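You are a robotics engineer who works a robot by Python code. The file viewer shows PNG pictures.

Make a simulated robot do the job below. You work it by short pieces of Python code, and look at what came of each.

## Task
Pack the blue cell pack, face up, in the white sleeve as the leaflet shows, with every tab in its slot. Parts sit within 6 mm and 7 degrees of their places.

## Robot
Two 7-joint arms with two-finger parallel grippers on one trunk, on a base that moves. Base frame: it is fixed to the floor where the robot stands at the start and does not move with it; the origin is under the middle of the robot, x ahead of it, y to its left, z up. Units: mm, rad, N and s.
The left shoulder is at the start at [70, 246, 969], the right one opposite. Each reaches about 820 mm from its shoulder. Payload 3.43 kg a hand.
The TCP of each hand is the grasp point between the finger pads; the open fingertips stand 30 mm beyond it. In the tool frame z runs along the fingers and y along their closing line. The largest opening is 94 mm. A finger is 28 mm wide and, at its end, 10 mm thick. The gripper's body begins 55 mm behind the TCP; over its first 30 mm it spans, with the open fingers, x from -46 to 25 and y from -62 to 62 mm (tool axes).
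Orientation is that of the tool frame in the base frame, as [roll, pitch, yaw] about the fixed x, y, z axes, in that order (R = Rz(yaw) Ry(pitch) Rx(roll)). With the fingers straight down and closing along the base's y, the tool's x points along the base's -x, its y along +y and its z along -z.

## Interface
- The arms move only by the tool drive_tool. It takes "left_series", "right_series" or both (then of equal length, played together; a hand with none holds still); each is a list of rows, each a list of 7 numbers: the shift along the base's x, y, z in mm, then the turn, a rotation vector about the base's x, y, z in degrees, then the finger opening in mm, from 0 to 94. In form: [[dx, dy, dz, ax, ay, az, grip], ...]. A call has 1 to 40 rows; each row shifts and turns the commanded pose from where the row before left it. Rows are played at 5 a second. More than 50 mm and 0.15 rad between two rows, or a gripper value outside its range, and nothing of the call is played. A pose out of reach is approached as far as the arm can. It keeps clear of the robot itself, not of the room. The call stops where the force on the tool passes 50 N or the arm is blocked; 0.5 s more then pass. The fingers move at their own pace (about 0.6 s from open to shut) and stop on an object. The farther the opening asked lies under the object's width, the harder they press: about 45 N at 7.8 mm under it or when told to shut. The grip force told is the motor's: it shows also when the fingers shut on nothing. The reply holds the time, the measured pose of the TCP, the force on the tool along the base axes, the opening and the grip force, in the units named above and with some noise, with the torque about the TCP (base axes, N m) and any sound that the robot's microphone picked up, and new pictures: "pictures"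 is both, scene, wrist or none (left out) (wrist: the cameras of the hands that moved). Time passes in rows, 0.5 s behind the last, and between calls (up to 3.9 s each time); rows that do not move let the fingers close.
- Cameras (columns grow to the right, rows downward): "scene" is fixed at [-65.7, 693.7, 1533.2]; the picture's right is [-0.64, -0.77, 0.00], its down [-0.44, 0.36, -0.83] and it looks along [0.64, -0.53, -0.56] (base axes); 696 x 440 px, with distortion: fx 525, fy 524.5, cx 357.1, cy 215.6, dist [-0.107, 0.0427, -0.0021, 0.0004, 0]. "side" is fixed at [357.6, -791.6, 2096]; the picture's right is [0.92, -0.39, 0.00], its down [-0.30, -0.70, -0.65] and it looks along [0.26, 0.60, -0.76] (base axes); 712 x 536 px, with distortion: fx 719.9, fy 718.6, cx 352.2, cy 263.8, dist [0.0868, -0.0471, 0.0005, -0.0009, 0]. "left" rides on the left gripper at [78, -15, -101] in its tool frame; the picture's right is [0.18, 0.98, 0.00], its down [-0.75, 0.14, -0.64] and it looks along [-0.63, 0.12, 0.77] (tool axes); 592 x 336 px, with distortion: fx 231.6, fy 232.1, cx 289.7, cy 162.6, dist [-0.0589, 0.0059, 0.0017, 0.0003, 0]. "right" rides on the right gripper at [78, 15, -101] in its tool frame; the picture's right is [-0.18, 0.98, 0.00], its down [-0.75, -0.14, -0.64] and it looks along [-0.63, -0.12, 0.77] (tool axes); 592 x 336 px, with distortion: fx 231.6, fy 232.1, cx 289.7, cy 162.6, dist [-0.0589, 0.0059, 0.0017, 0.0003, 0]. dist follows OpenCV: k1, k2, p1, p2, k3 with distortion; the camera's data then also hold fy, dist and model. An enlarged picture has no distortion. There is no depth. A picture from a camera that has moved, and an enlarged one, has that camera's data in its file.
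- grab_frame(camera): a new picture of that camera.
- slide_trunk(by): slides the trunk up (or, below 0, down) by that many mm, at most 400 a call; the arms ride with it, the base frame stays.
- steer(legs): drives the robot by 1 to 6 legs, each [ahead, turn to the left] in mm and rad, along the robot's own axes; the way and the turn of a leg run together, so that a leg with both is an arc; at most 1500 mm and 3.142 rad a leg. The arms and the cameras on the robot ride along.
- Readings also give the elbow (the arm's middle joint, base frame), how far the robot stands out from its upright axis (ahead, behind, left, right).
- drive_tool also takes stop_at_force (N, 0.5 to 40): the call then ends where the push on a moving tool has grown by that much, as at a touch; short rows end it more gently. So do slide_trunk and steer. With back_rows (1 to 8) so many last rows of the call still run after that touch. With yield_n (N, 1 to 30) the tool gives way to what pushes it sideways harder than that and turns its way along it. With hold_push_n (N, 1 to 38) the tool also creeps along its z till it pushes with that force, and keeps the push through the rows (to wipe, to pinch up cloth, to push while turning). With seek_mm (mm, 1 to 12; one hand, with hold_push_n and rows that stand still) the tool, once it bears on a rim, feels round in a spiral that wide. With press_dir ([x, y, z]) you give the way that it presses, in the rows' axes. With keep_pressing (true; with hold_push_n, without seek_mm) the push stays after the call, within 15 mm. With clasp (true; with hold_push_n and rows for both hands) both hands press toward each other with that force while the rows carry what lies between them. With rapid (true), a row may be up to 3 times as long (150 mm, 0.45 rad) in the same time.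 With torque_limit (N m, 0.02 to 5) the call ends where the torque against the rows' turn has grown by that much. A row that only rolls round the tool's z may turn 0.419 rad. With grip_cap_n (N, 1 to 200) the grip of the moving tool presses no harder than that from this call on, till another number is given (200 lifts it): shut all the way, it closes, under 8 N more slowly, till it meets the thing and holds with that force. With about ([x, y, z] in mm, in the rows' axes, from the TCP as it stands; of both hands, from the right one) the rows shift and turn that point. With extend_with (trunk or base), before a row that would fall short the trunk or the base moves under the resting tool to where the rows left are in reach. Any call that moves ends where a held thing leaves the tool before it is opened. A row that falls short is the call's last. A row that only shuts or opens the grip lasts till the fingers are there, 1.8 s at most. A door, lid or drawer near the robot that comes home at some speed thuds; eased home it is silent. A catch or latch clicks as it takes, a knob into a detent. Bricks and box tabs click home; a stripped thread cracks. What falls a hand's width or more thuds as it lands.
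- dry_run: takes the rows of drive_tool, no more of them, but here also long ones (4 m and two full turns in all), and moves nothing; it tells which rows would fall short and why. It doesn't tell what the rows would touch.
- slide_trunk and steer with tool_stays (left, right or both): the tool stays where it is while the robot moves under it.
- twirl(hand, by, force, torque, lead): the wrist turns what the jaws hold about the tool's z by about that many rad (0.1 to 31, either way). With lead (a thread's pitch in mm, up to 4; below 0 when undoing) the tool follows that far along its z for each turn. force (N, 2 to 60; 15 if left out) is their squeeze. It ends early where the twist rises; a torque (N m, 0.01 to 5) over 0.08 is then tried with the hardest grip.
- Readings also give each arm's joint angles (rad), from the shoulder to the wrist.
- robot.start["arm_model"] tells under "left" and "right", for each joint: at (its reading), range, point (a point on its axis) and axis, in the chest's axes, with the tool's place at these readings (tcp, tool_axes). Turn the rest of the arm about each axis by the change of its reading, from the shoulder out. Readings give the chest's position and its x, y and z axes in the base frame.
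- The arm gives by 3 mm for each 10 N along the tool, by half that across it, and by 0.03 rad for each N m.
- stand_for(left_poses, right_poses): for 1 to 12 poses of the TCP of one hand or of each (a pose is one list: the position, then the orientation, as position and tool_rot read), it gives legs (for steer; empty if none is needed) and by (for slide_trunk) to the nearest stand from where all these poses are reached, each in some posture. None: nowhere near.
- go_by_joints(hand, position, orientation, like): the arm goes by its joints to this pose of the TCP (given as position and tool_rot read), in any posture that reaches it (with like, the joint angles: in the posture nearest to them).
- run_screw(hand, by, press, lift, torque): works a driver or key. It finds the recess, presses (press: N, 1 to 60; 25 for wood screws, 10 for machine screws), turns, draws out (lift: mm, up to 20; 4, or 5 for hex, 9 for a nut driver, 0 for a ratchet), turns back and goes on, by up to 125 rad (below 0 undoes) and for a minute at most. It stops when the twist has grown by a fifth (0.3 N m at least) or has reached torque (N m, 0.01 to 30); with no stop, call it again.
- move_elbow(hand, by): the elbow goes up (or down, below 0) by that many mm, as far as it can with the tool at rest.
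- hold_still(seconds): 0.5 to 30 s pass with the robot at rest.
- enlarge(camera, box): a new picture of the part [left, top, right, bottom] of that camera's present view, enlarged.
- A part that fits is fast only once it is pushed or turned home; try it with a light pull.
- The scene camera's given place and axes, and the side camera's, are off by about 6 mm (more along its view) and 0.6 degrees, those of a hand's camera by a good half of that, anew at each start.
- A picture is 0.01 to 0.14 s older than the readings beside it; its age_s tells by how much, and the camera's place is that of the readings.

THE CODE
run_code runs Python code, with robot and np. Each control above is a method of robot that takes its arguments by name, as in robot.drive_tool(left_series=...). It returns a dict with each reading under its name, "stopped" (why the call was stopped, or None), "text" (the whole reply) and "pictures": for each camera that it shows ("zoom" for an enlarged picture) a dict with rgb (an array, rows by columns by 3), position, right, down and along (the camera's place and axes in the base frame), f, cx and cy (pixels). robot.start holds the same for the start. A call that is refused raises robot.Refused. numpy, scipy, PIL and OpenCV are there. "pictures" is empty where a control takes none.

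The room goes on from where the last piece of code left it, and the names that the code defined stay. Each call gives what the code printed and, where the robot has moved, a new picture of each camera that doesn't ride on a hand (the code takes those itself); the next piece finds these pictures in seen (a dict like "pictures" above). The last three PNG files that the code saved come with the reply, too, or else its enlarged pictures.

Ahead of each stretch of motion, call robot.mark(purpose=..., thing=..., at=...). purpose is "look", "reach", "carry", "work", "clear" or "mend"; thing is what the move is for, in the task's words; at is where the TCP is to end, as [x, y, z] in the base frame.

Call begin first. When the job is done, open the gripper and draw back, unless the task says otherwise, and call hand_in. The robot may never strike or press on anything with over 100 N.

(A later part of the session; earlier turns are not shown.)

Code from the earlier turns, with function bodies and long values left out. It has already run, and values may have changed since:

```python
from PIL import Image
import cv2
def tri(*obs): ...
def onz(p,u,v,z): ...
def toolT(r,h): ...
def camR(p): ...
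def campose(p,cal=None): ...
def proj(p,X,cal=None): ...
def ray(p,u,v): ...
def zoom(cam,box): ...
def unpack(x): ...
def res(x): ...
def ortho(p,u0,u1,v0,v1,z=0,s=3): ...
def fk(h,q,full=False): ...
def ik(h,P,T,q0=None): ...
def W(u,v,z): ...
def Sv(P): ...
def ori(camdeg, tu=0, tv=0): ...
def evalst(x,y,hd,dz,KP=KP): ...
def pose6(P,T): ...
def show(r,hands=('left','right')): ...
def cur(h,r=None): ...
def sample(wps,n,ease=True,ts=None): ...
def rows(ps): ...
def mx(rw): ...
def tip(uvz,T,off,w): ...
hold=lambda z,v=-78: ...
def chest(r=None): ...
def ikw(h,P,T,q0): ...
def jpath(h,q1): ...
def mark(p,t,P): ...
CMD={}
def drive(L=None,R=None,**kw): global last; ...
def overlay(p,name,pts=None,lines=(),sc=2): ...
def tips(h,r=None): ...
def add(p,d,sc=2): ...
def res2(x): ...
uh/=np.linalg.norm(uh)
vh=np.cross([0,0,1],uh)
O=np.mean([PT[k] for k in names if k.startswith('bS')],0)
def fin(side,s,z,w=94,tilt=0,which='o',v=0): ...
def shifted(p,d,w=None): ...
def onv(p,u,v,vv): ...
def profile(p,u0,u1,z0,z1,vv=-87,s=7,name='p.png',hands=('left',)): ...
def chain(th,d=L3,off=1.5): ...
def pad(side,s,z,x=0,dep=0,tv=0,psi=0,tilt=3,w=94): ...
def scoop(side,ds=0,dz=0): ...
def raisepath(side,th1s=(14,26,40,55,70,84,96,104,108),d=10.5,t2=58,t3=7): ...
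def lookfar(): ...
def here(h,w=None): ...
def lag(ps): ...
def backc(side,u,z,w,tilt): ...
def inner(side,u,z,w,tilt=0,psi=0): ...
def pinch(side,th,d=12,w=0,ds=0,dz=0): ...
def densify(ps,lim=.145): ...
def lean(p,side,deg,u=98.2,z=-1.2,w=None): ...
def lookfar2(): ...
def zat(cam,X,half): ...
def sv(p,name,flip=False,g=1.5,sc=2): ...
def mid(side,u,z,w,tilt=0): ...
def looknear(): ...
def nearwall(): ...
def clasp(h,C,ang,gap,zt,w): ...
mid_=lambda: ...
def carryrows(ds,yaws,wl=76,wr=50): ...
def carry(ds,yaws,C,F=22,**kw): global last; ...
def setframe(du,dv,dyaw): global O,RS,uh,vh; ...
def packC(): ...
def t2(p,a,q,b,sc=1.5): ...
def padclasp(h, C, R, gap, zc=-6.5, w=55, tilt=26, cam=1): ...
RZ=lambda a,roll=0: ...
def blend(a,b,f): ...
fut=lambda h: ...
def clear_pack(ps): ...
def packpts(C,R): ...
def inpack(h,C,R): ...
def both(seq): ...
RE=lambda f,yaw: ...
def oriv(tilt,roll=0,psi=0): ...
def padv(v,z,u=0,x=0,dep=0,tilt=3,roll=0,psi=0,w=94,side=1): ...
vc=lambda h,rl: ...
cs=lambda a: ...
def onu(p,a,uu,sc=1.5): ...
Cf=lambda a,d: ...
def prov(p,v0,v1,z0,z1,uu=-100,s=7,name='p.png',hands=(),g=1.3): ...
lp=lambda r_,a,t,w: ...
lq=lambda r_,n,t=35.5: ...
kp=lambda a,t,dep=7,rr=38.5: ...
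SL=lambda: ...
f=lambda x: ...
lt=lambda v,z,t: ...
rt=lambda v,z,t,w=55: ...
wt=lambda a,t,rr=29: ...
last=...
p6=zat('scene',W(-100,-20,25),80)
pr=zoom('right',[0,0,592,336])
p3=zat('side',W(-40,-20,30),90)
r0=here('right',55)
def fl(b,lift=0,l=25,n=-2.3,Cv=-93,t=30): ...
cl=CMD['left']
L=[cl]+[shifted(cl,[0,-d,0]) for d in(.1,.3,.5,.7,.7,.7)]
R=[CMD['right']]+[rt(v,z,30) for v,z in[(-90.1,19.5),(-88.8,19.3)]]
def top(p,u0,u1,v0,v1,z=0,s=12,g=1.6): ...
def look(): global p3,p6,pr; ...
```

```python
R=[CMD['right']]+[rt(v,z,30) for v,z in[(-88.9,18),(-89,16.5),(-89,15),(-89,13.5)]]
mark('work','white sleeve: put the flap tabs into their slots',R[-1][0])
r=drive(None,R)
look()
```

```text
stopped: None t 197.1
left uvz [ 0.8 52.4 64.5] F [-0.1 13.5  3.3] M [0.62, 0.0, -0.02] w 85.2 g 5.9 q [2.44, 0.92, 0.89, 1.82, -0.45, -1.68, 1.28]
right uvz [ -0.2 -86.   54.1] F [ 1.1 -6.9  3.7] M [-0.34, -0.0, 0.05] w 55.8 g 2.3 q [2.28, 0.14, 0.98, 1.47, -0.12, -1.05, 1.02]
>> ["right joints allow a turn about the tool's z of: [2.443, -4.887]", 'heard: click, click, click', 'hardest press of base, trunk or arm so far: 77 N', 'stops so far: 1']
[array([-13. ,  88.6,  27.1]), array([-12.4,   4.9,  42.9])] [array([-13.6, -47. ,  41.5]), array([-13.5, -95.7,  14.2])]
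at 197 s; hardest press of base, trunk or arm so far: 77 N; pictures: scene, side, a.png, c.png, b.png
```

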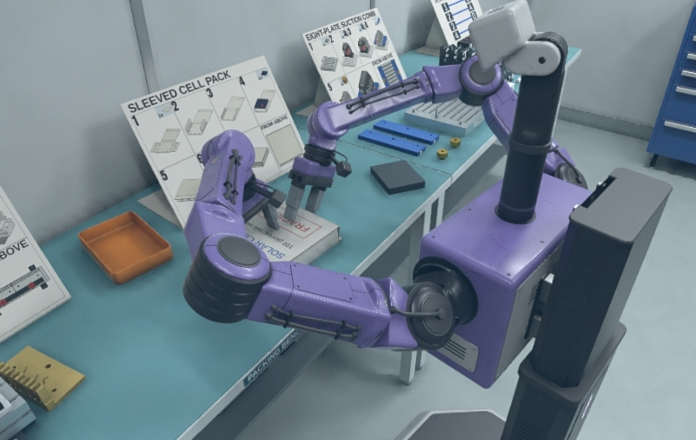

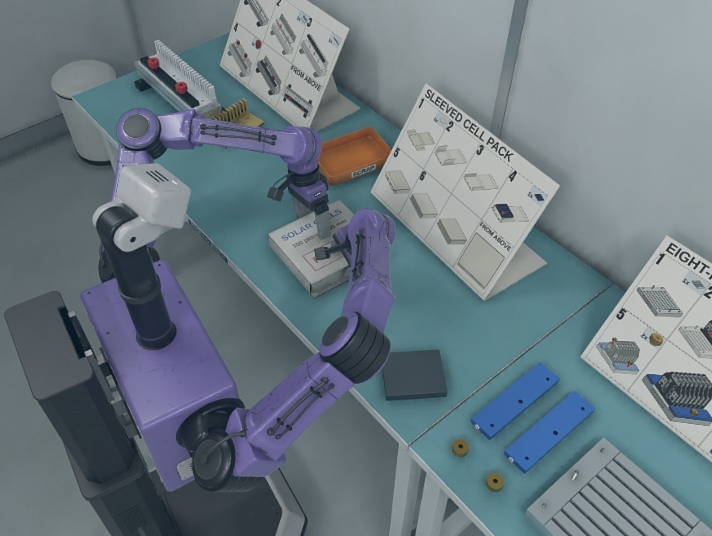

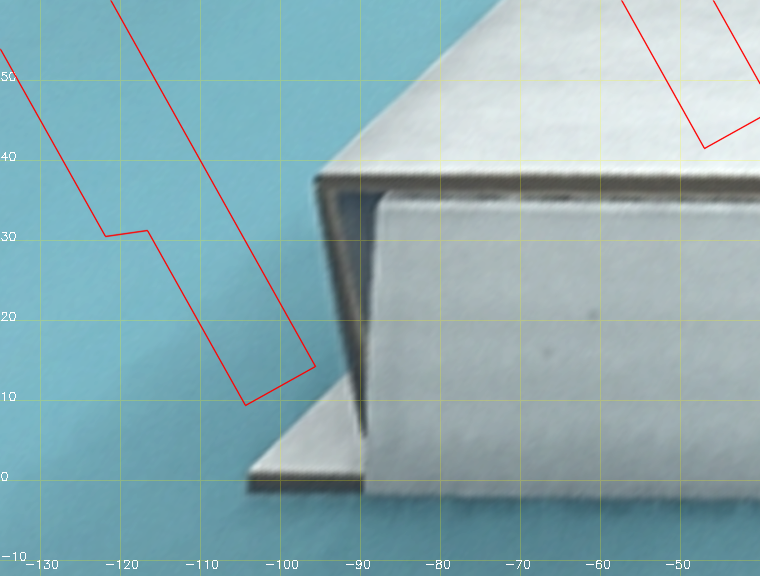

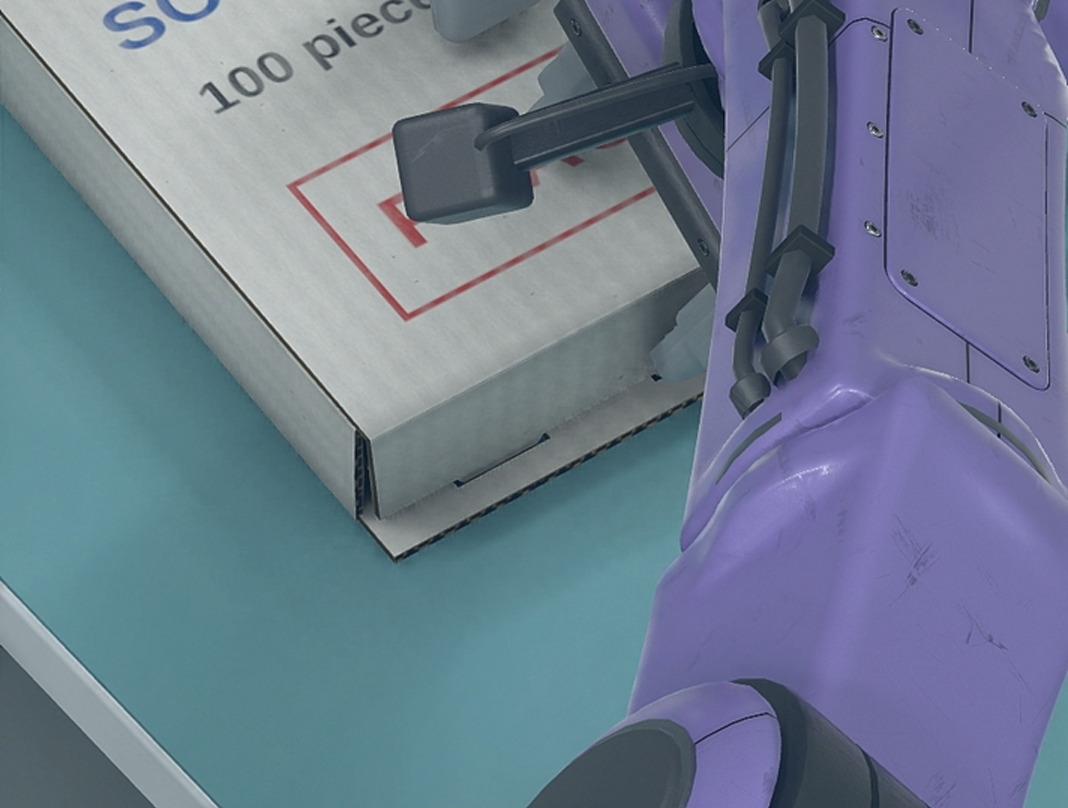

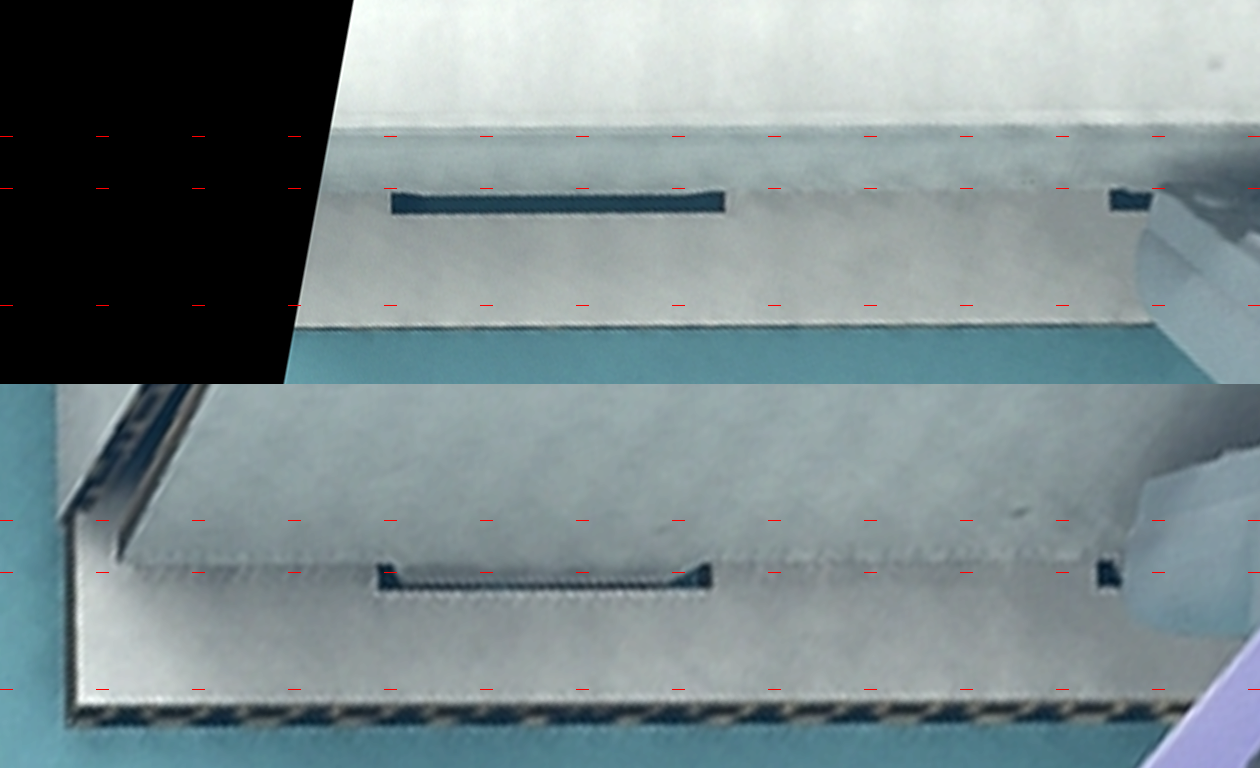

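```python
R=[CMD['right']]+[rt(v,z,30) for v,z in[(-89.3,11),(-89.6,8.5),(-89.6,6),(-89.4,3.5),(-89.2,2)]]
mark('work','white sleeve: press the lid tabs home',R[-1][0])
r=drive(None,R)
look()
```

```text
stopped: None t 198.3
left uvz [ 0.6 52.4 64.5] F [ 3.1 13.3  1.4] M [0.5, -0.04, -0.14] w 85.2 g 6.2 q [2.44, 0.92, 0.9, 1.81, -0.45, -1.67, 1.27]
right uvz [ -0.6 -85.5  50.4] F [-1.8 -6.  17. ] M [0.4, 0.12, 0.09] w 55.9 g 4.4 q [2.27, 0.15, 0.98, 1.48, -0.13, -1.02, 1.0]
>> ["right joints allow a turn about the tool's z of: [2.443, -4.712]", 'hardest press of base, trunk or arm so far: 77 N', 'stops so far: 1']
[array([-12.9,  88.6,  27. ]), array([-12.6,   4.9,  43. ])] [array([-14. , -46.1,  38.7]), array([-13.9, -94.3,  10.3])]
at 198 s; hardest press of base, trunk or arm so far: 77 N; pictures: scene, side, a.png, c.png, b.png
```

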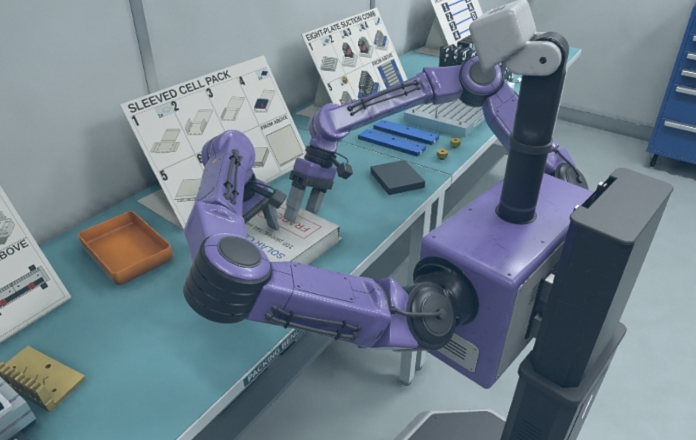

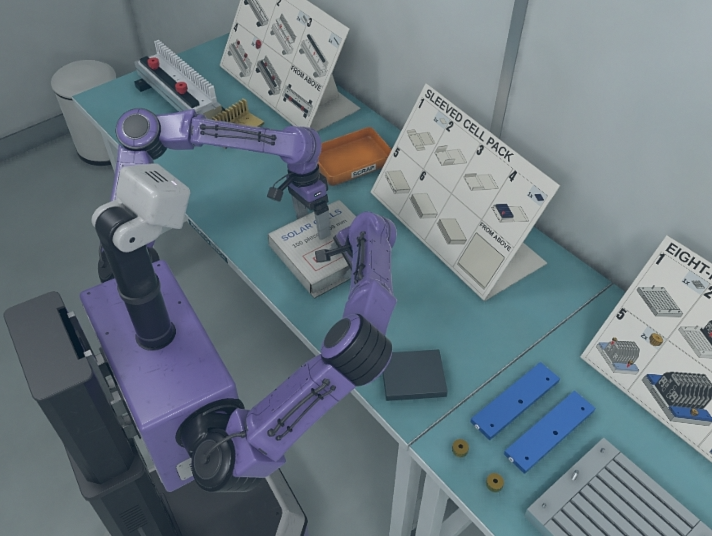

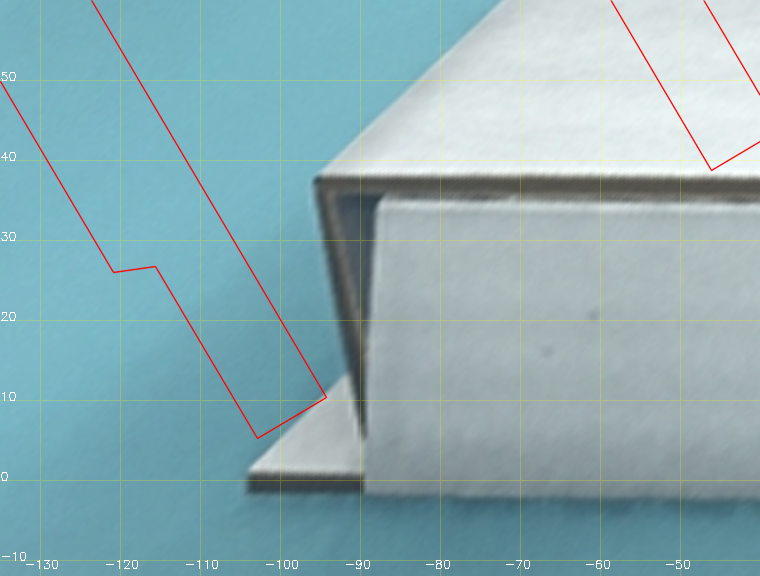

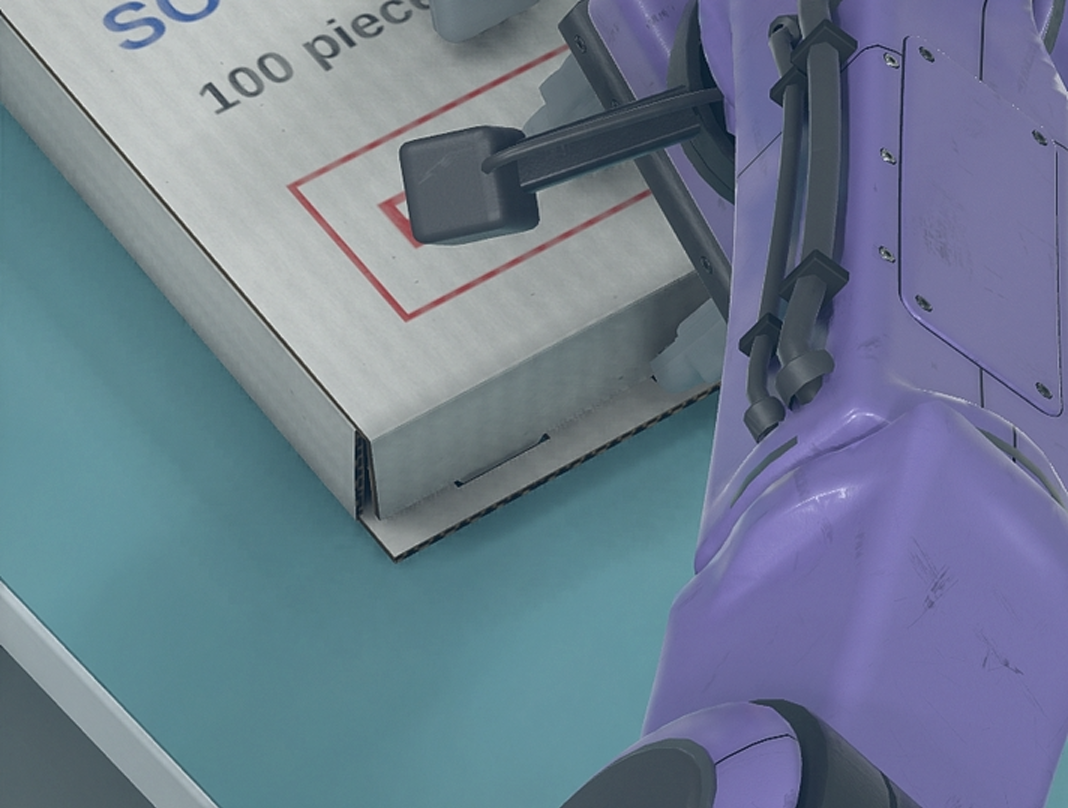

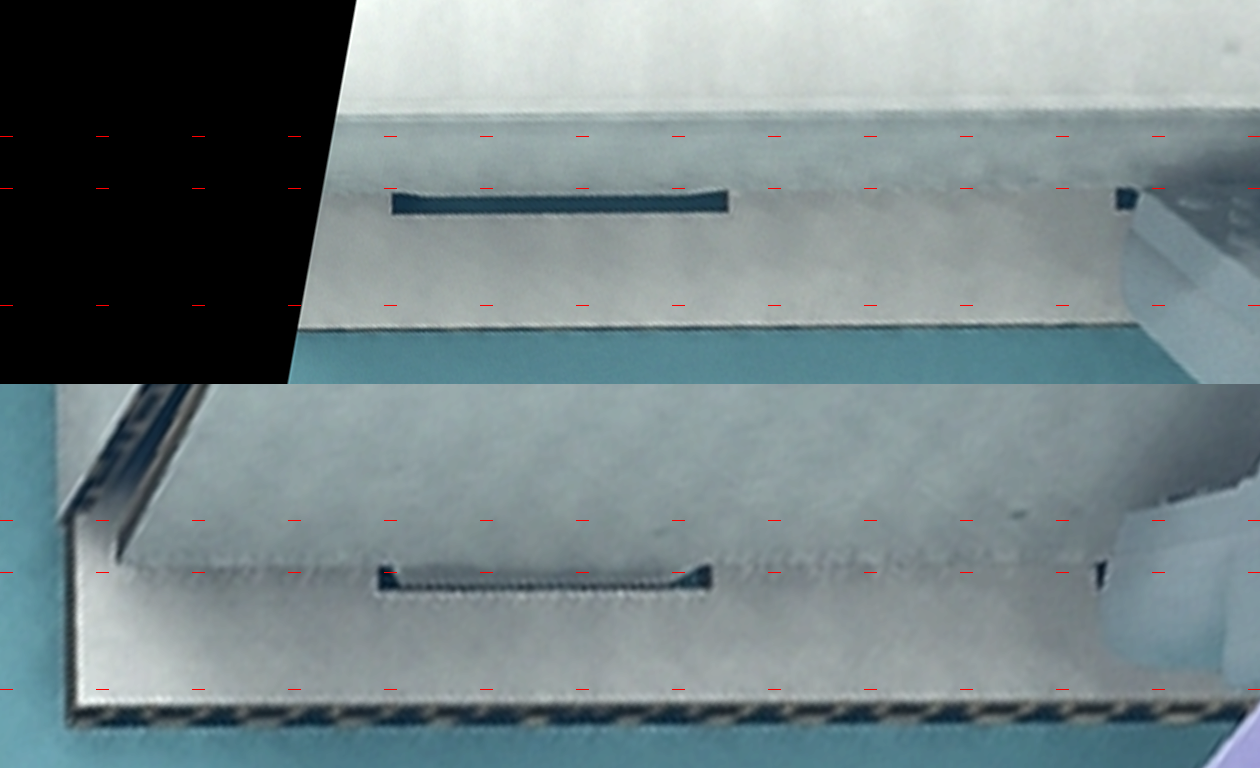

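```python
cl=CMD['left']
R=[CMD['right']]+[rt(v,z,30) for v,z in[(-89.6,5),(-90.2,8),(-90.6,10.5),(-90.8,12.5)]]
L=[cl]+[shifted(cl,[0,d,0]) for d in(.4,.8,1.2,1.5)]
mark('work','white sleeve: try the lid tabs with a light pull',R[-1][0])
r=drive(L,R)
look()
```

```text
stopped: None t 199.4
left uvz [ 0.8 53.  64.6] F [0.1 7.1 1.8] M [0.36, -0.0, -0.01] w 84.7 g 3.5 q [2.44, 0.93, 0.89, 1.82, -0.45, -1.67, 1.27]
right uvz [ -0.6 -85.8  51. ] F [-0.7 -2.2 -0.7] M [-0.04, 0.03, 0.01] w 56.0 g 2.9 q [2.27, 0.15, 0.98, 1.48, -0.12, -1.04, 1.01]
>> ["left joints allow a turn about the tool's z of: [5.236, -2.967]", "right joints allow a turn about the tool's z of: [2.443, -4.887]", 'hardest press of base, trunk or arm so far: 77 N', 'stops so far: 1']
[array([-13. ,  88.8,  27.1]), array([-12.5,   5.7,  43.2])] [array([-14.3, -46.6,  39. ]), array([-14.1, -95.1,  11. ])]
at 199 s; hardest press of base, trunk or arm so far: 77 N; pictures: scene, side, a.png, c.png, b.png
```

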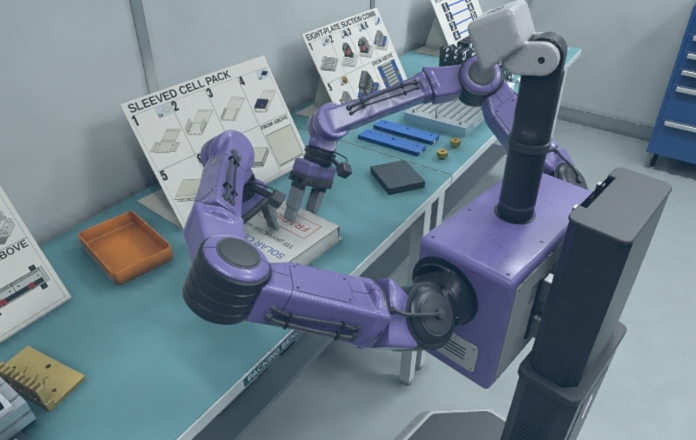

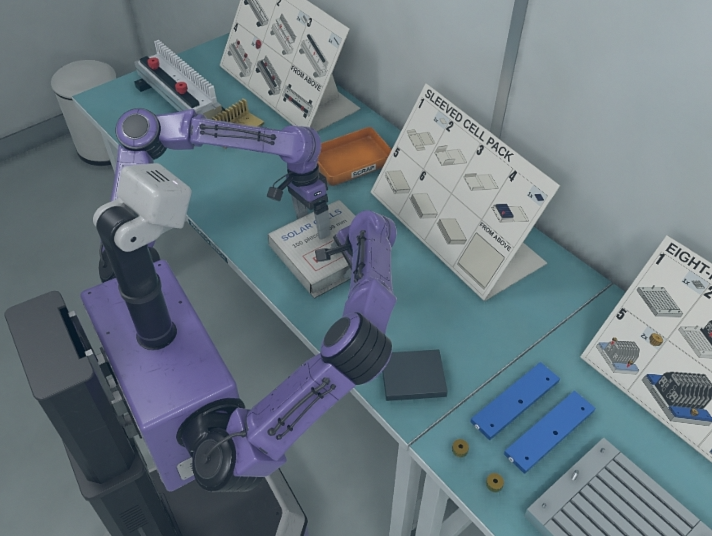

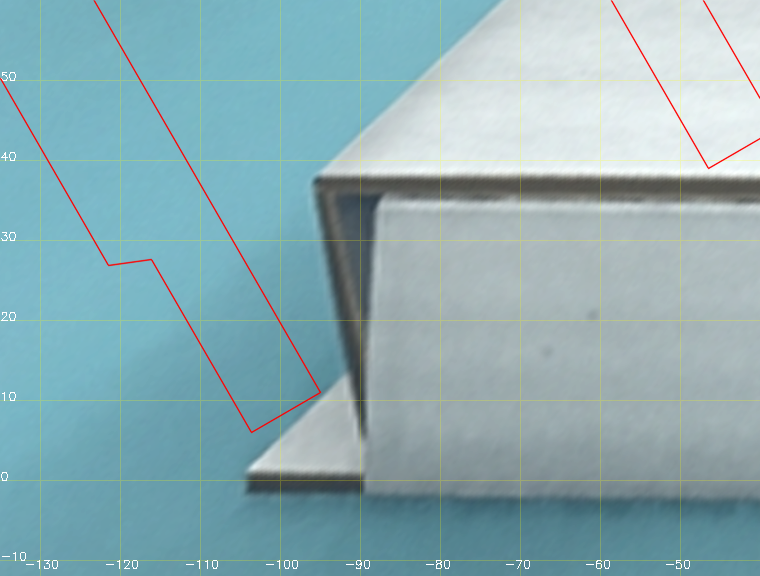

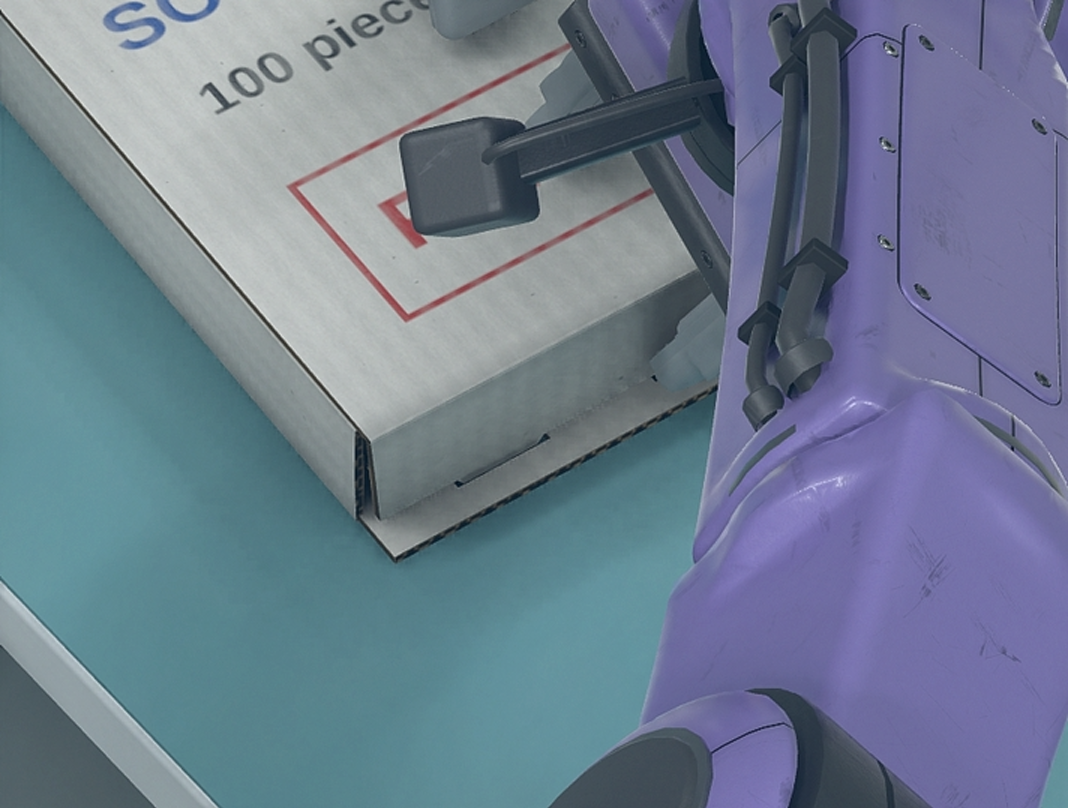

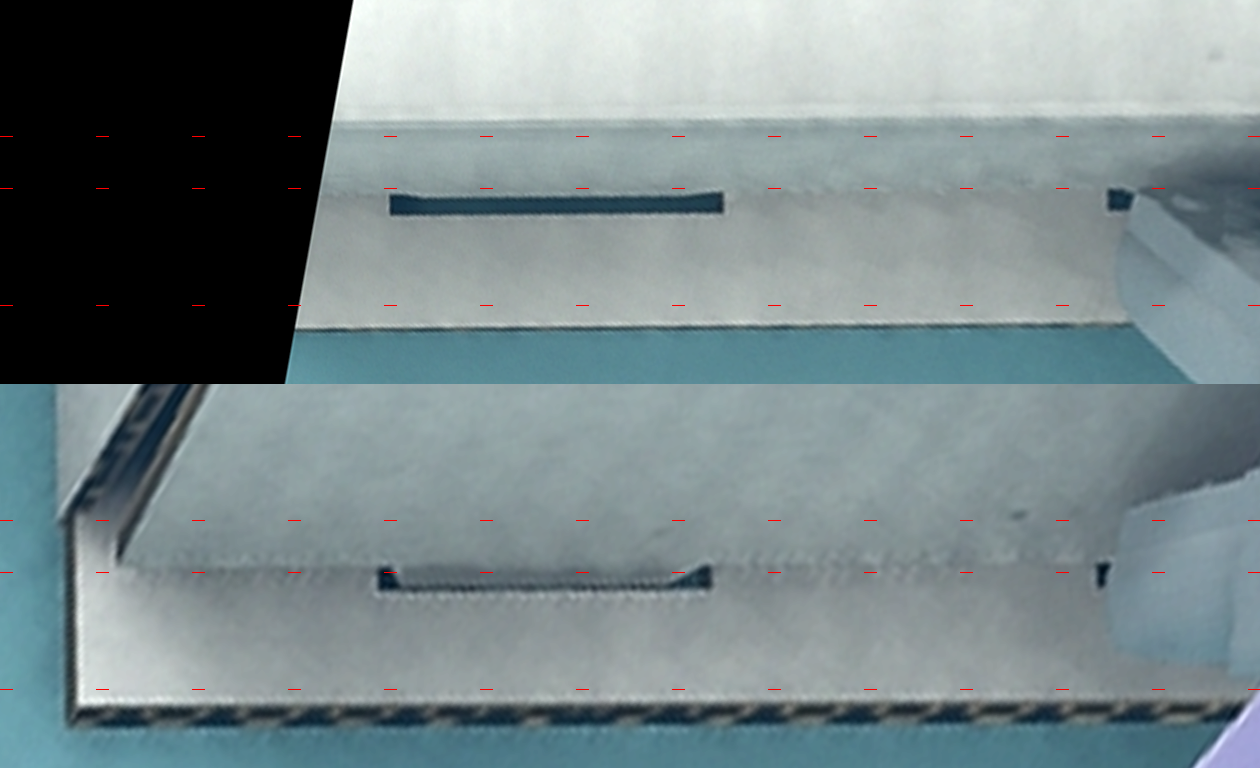

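```python
cl=CMD['left']; cr=CMD['right']
r1=rt(-90.6,17,30)
R=[cr,rt(-90.5,14.7,30)]+sample([r1,rt(-103,28,30),rt(-125,62,29,68),rt(-190,115,26,94)],11)
L=[cl,cl]+sample([cl,lt(101,32,12),padv(125,70,u=-.5,tilt=13,w=88),padv(185,130,u=-.5,tilt=16,w=94)],11)
print(len(L),len(R),mx(rows(L)),mx(rows(R)),robot.dry_run(left_series=rows(L),right_series=rows(R))['text'])
mark('clear','white sleeve',R[-1][0])
r=drive(L,R)
pr=zat('right',W(0,-95,10),130); sv(pr,'a.png',g=1.4,sc=2)
p3=zat('side',W(-20,-10,20),85); sv(p3,'b.png',g=1.15,sc=2)
p6=zat('scene',W(-40,0,20),90); sv(p6,'c.png',g=1.0,sc=2)
```

```text
14 14 (np.float64(19.2), np.float64(0.01)) (np.float64(16.9), np.float64(0.011)) every row is in reach
stopped: None t 203.2
left uvz [ -1.  147.9 170.5] F [0.2 0.2 0.6] M [0.01, 0.02, -0.03] w 92.6 g 0.0 q [2.64, 1.03, 0.86, 1.57, -0.12, -2.1, 1.25]
right uvz [  -1.5 -162.6  161.7] F [-0.1  0.3  0. ] M [-0.02, 0.01, -0.03] w 92.1 g 0.0 q [2.45, 0.29, 0.99, 1.41, 0.04, -1.44, 1.12]
>> ["left joints allow a turn about the tool's z of: [5.061, -2.094]", "right joints allow a turn about the tool's z of: [2.269, -5.411]", 'hardest press of base, trunk or arm so far: 77 N', 'stops so far: 1']
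at 203 s; hardest press of base, trunk or arm so far: 77 N; pictures: scene, side, a.png, b.png, c.png
```

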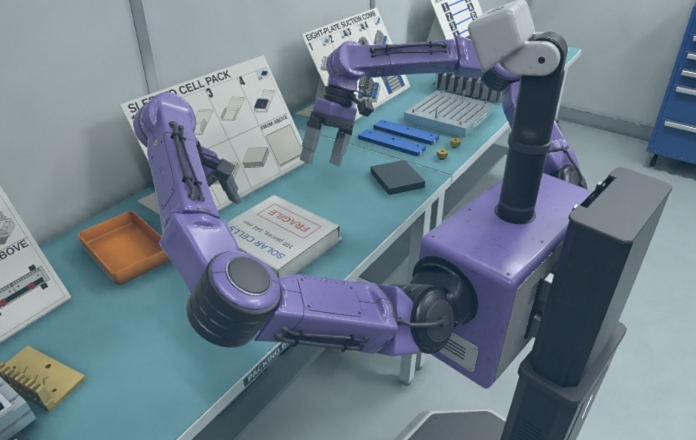

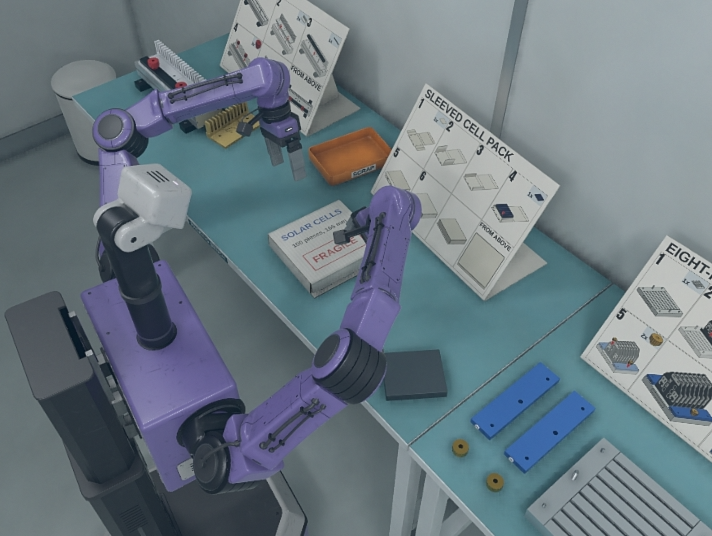

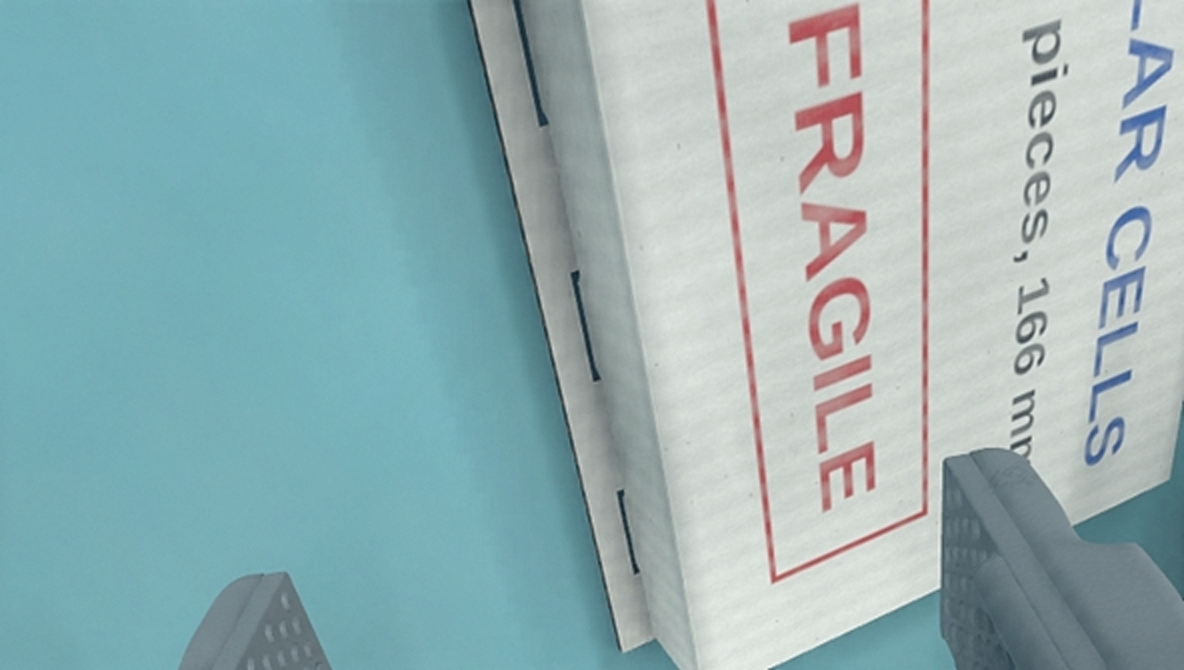

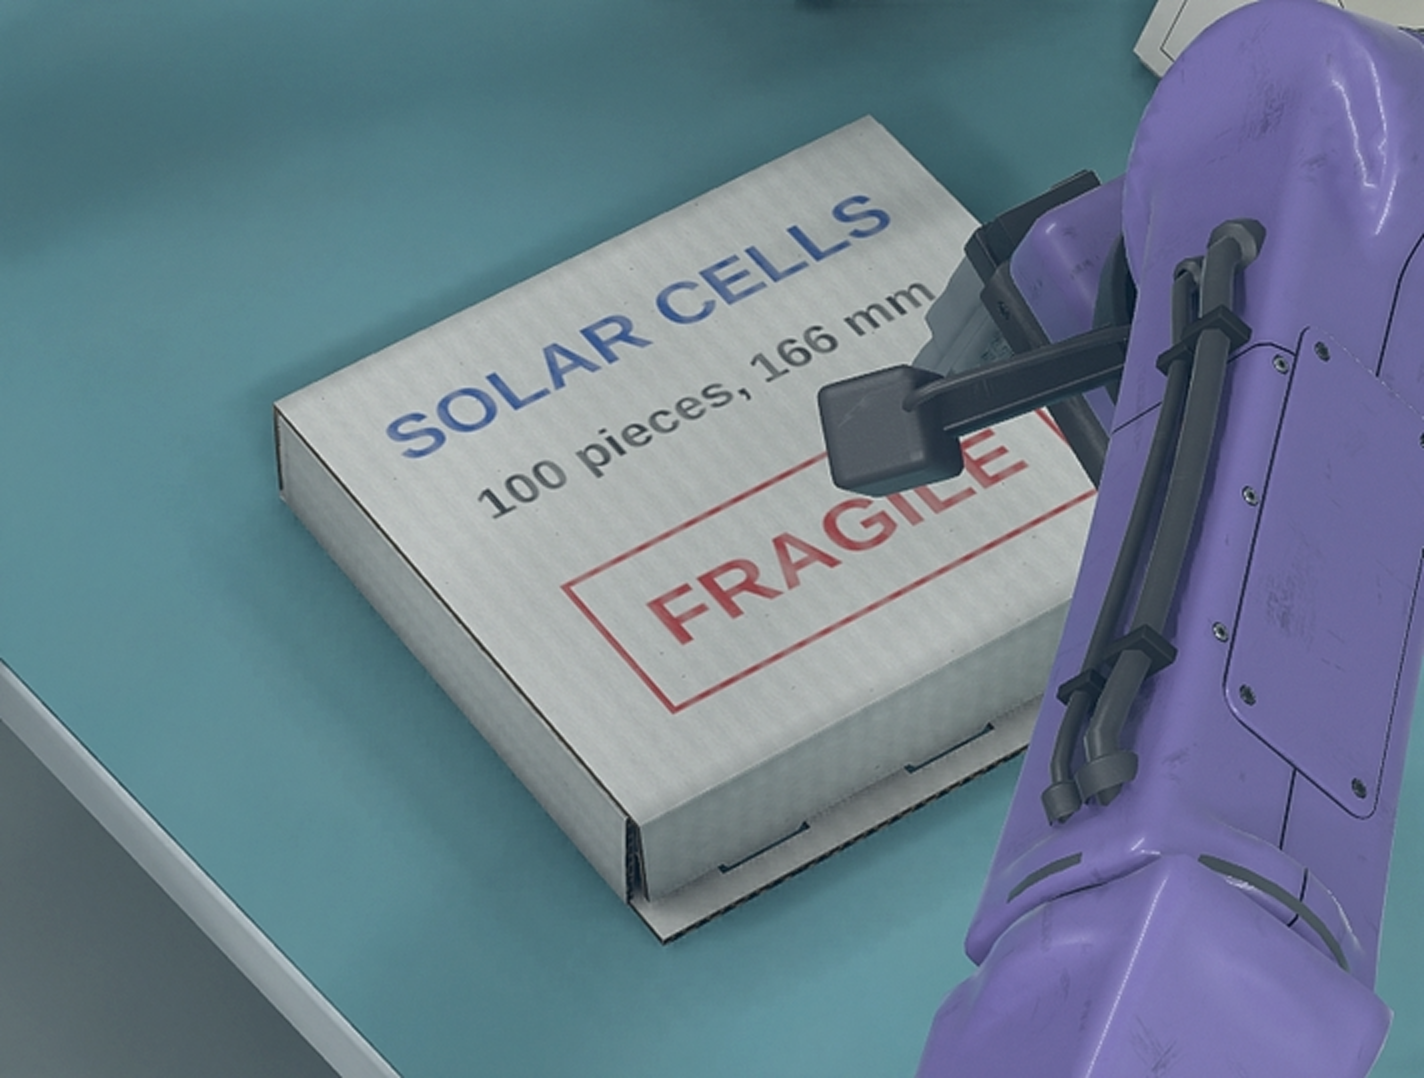

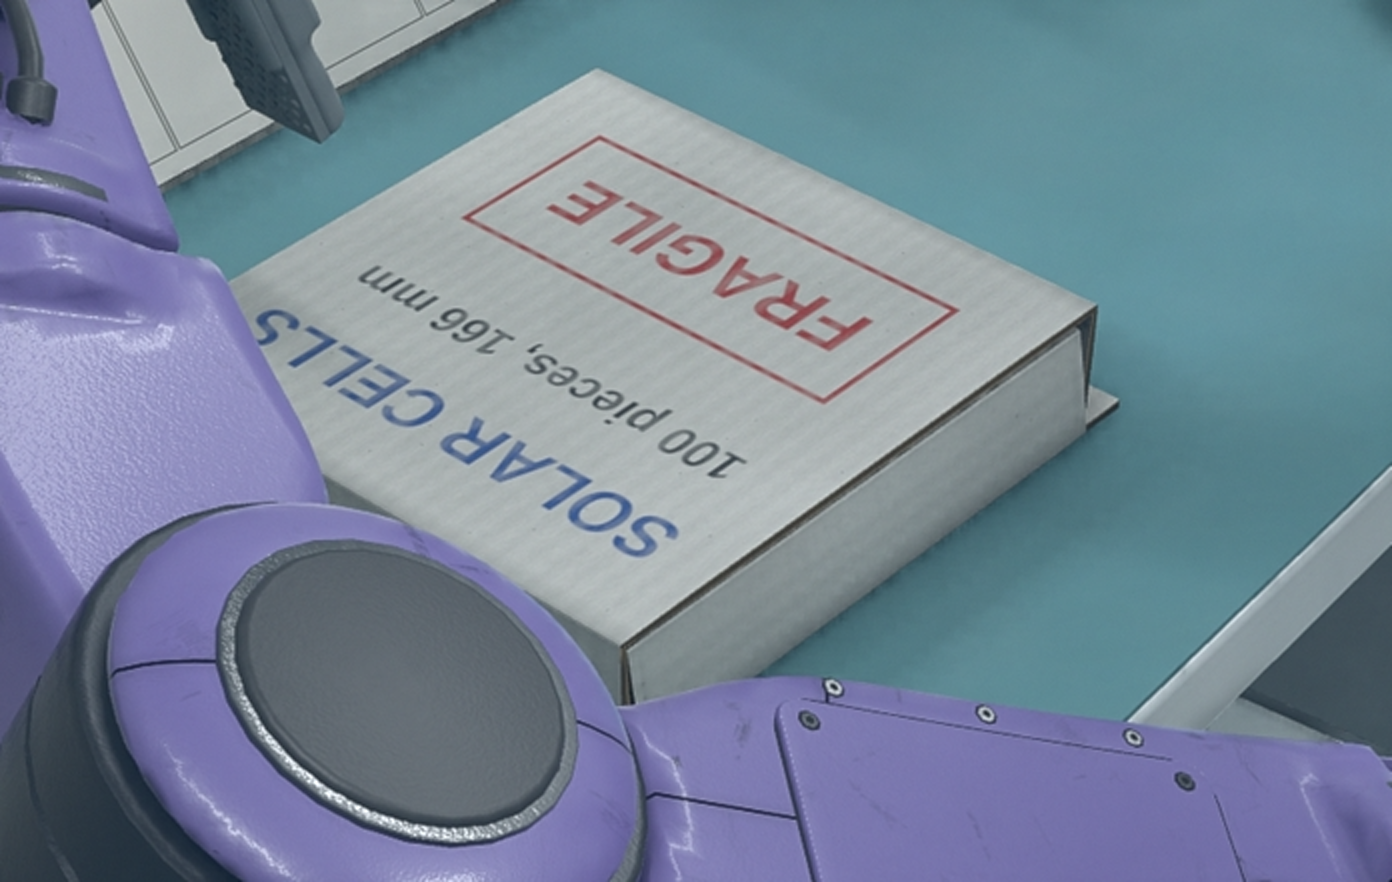

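```python
old=p3['rgb'].astype(float)
r=robot.hold_still(seconds=3); last={**last,**r}; print([l for l in r['text'].split('\n') if 'heard' in l])
p3=zat('side',W(-20,-10,20),85); p6=zat('scene',W(-40,0,20),90)
a=cv2.cvtColor(old[200:480,120:480].astype(np.float32),cv2.COLOR_RGB2GRAY); b=cv2.cvtColor(p3['rgb'][200:480,120:480].astype(np.float32),cv2.COLOR_RGB2GRAY)
print('shift px',cv2.phaseCorrelate(a,b))
print('C near',t2(p6,(1097,305),p3,(640,826),sc=2))
print('B near',t2(p6,(622,646),p3,(273,403),sc=2))
print('lip',t2(p6,(1118,400),p3,(664,939),sc=2))
print('A near',onu(p3,(280,493),-99,sc=2),'flap foot',onu(p3,(649,901),-96.3,sc=2))
p7=zat('scene',W(-100,0,20),75); prov(p7,-115,105,-12,55,uu=-99,name='a.png',s=6)
pl=zat('left',W(0,90,15),150); sv(pl,'b.png',g=1.3,sc=1.5)
p8=zat('side',W(-60,-80,15),60); sv(p8,'c.png',g=1.2,sc=1.5)
```

```text
[]
shift px ((0.01730734494694275, -0.007493567305914439), 0.9880790522804966)
C near (array([-98.3, -96.2,  38.3]), [0.0, 0.0])
B near (array([-99.9,  87.8,  36.8]), [0.1, 0.1])
lip (array([ -98.2, -104.8,    0.2]), [0.1, 0.1])
A near [-99.   92.5  -4.4] flap foot [-96.3 -94.8   4.3]
at 206 s; hardest press of base, trunk or arm so far: 77 N; pictures: scene, side, a.png, b.png, c.png
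```

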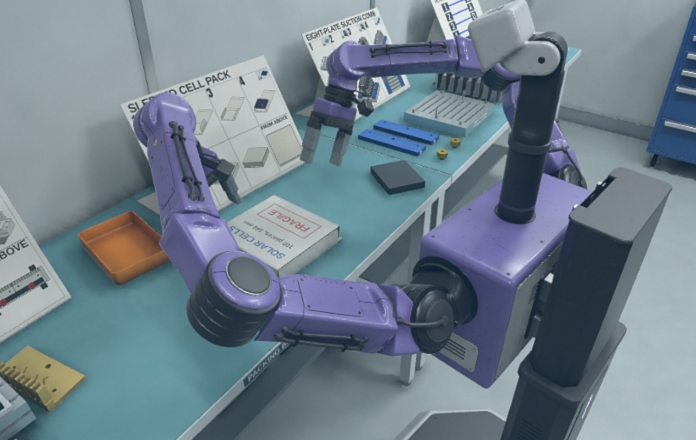

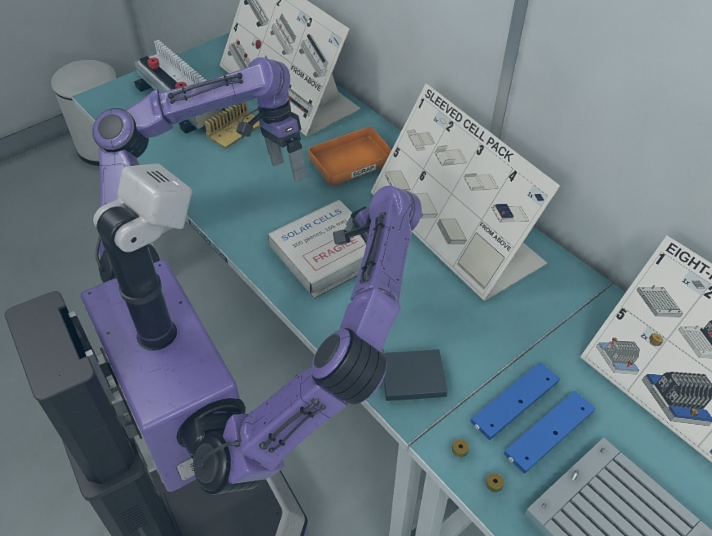

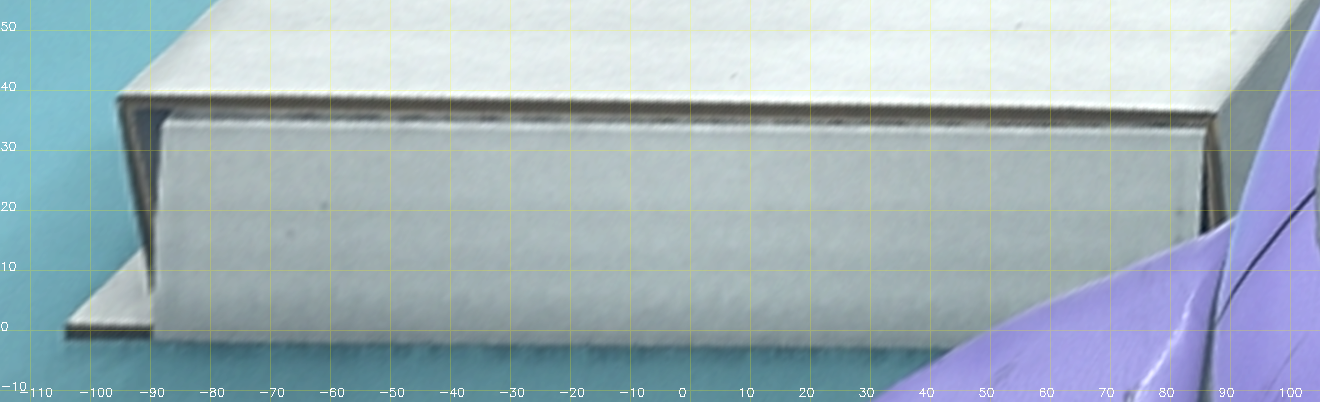

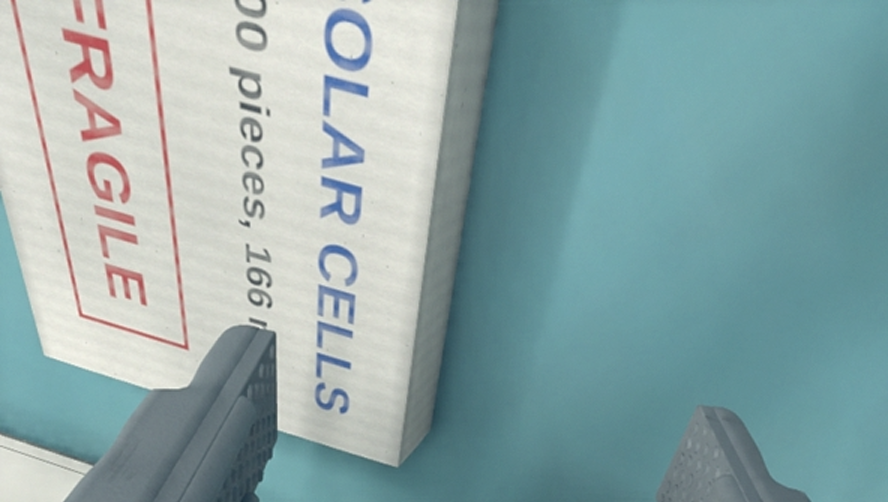

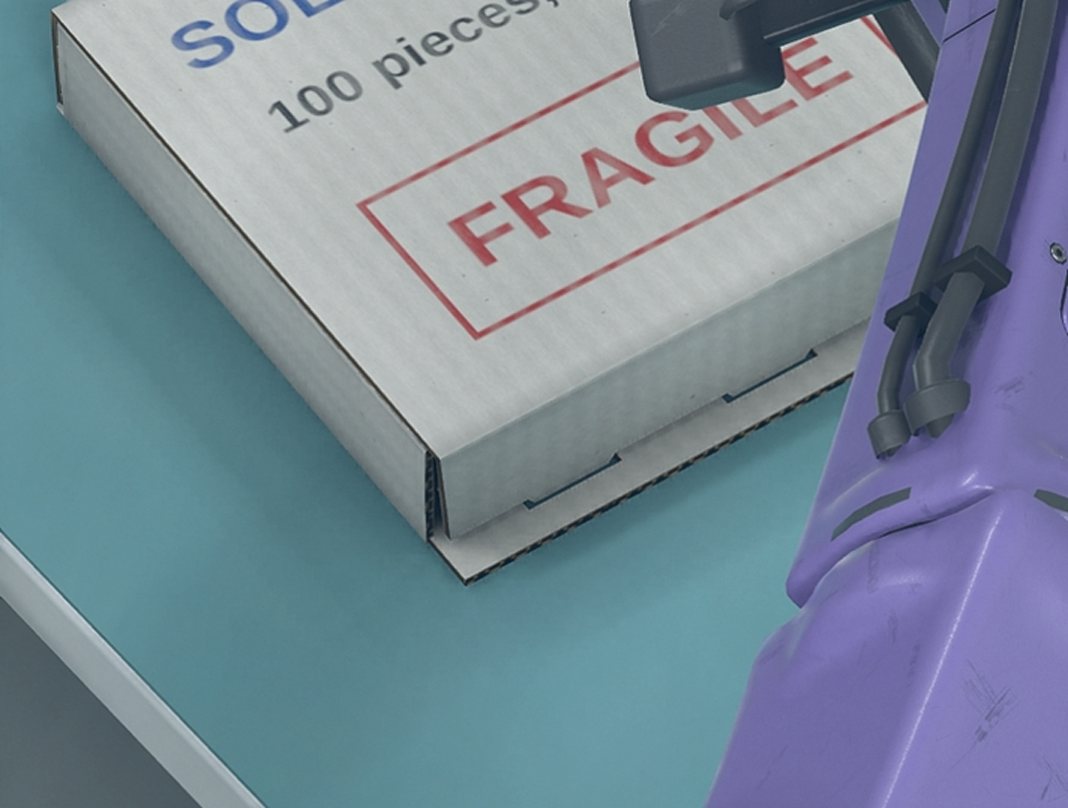

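```python
pr=zat('right',W(-20,-95,0),75); p3=zat('side',W(-50,-95,15),60)
Image.fromarray(np.vstack([top(pr,-105,20,-110,-78),top(p3,-105,20,-110,-78)])).save('a.png')
print(Sv(campose(pr)[0]),Sv(campose(p3)[0]))
p6=zat('scene',W(-100,-80,25),58); prov(p6,-135,-40,-12,60,uu=-99,name='b.png',s=8)
pr2=zat('right',W(30,-95,0),55); sv(pr2,'c.png',g=1.5,sc=2)
```

```text
[ -77.5 -192.5  255.9] [-588.8 -953.  1245.1]
at 206 s; hardest press of base, trunk or arm so far: 77 N; pictures: a.png, b.png, c.png
```

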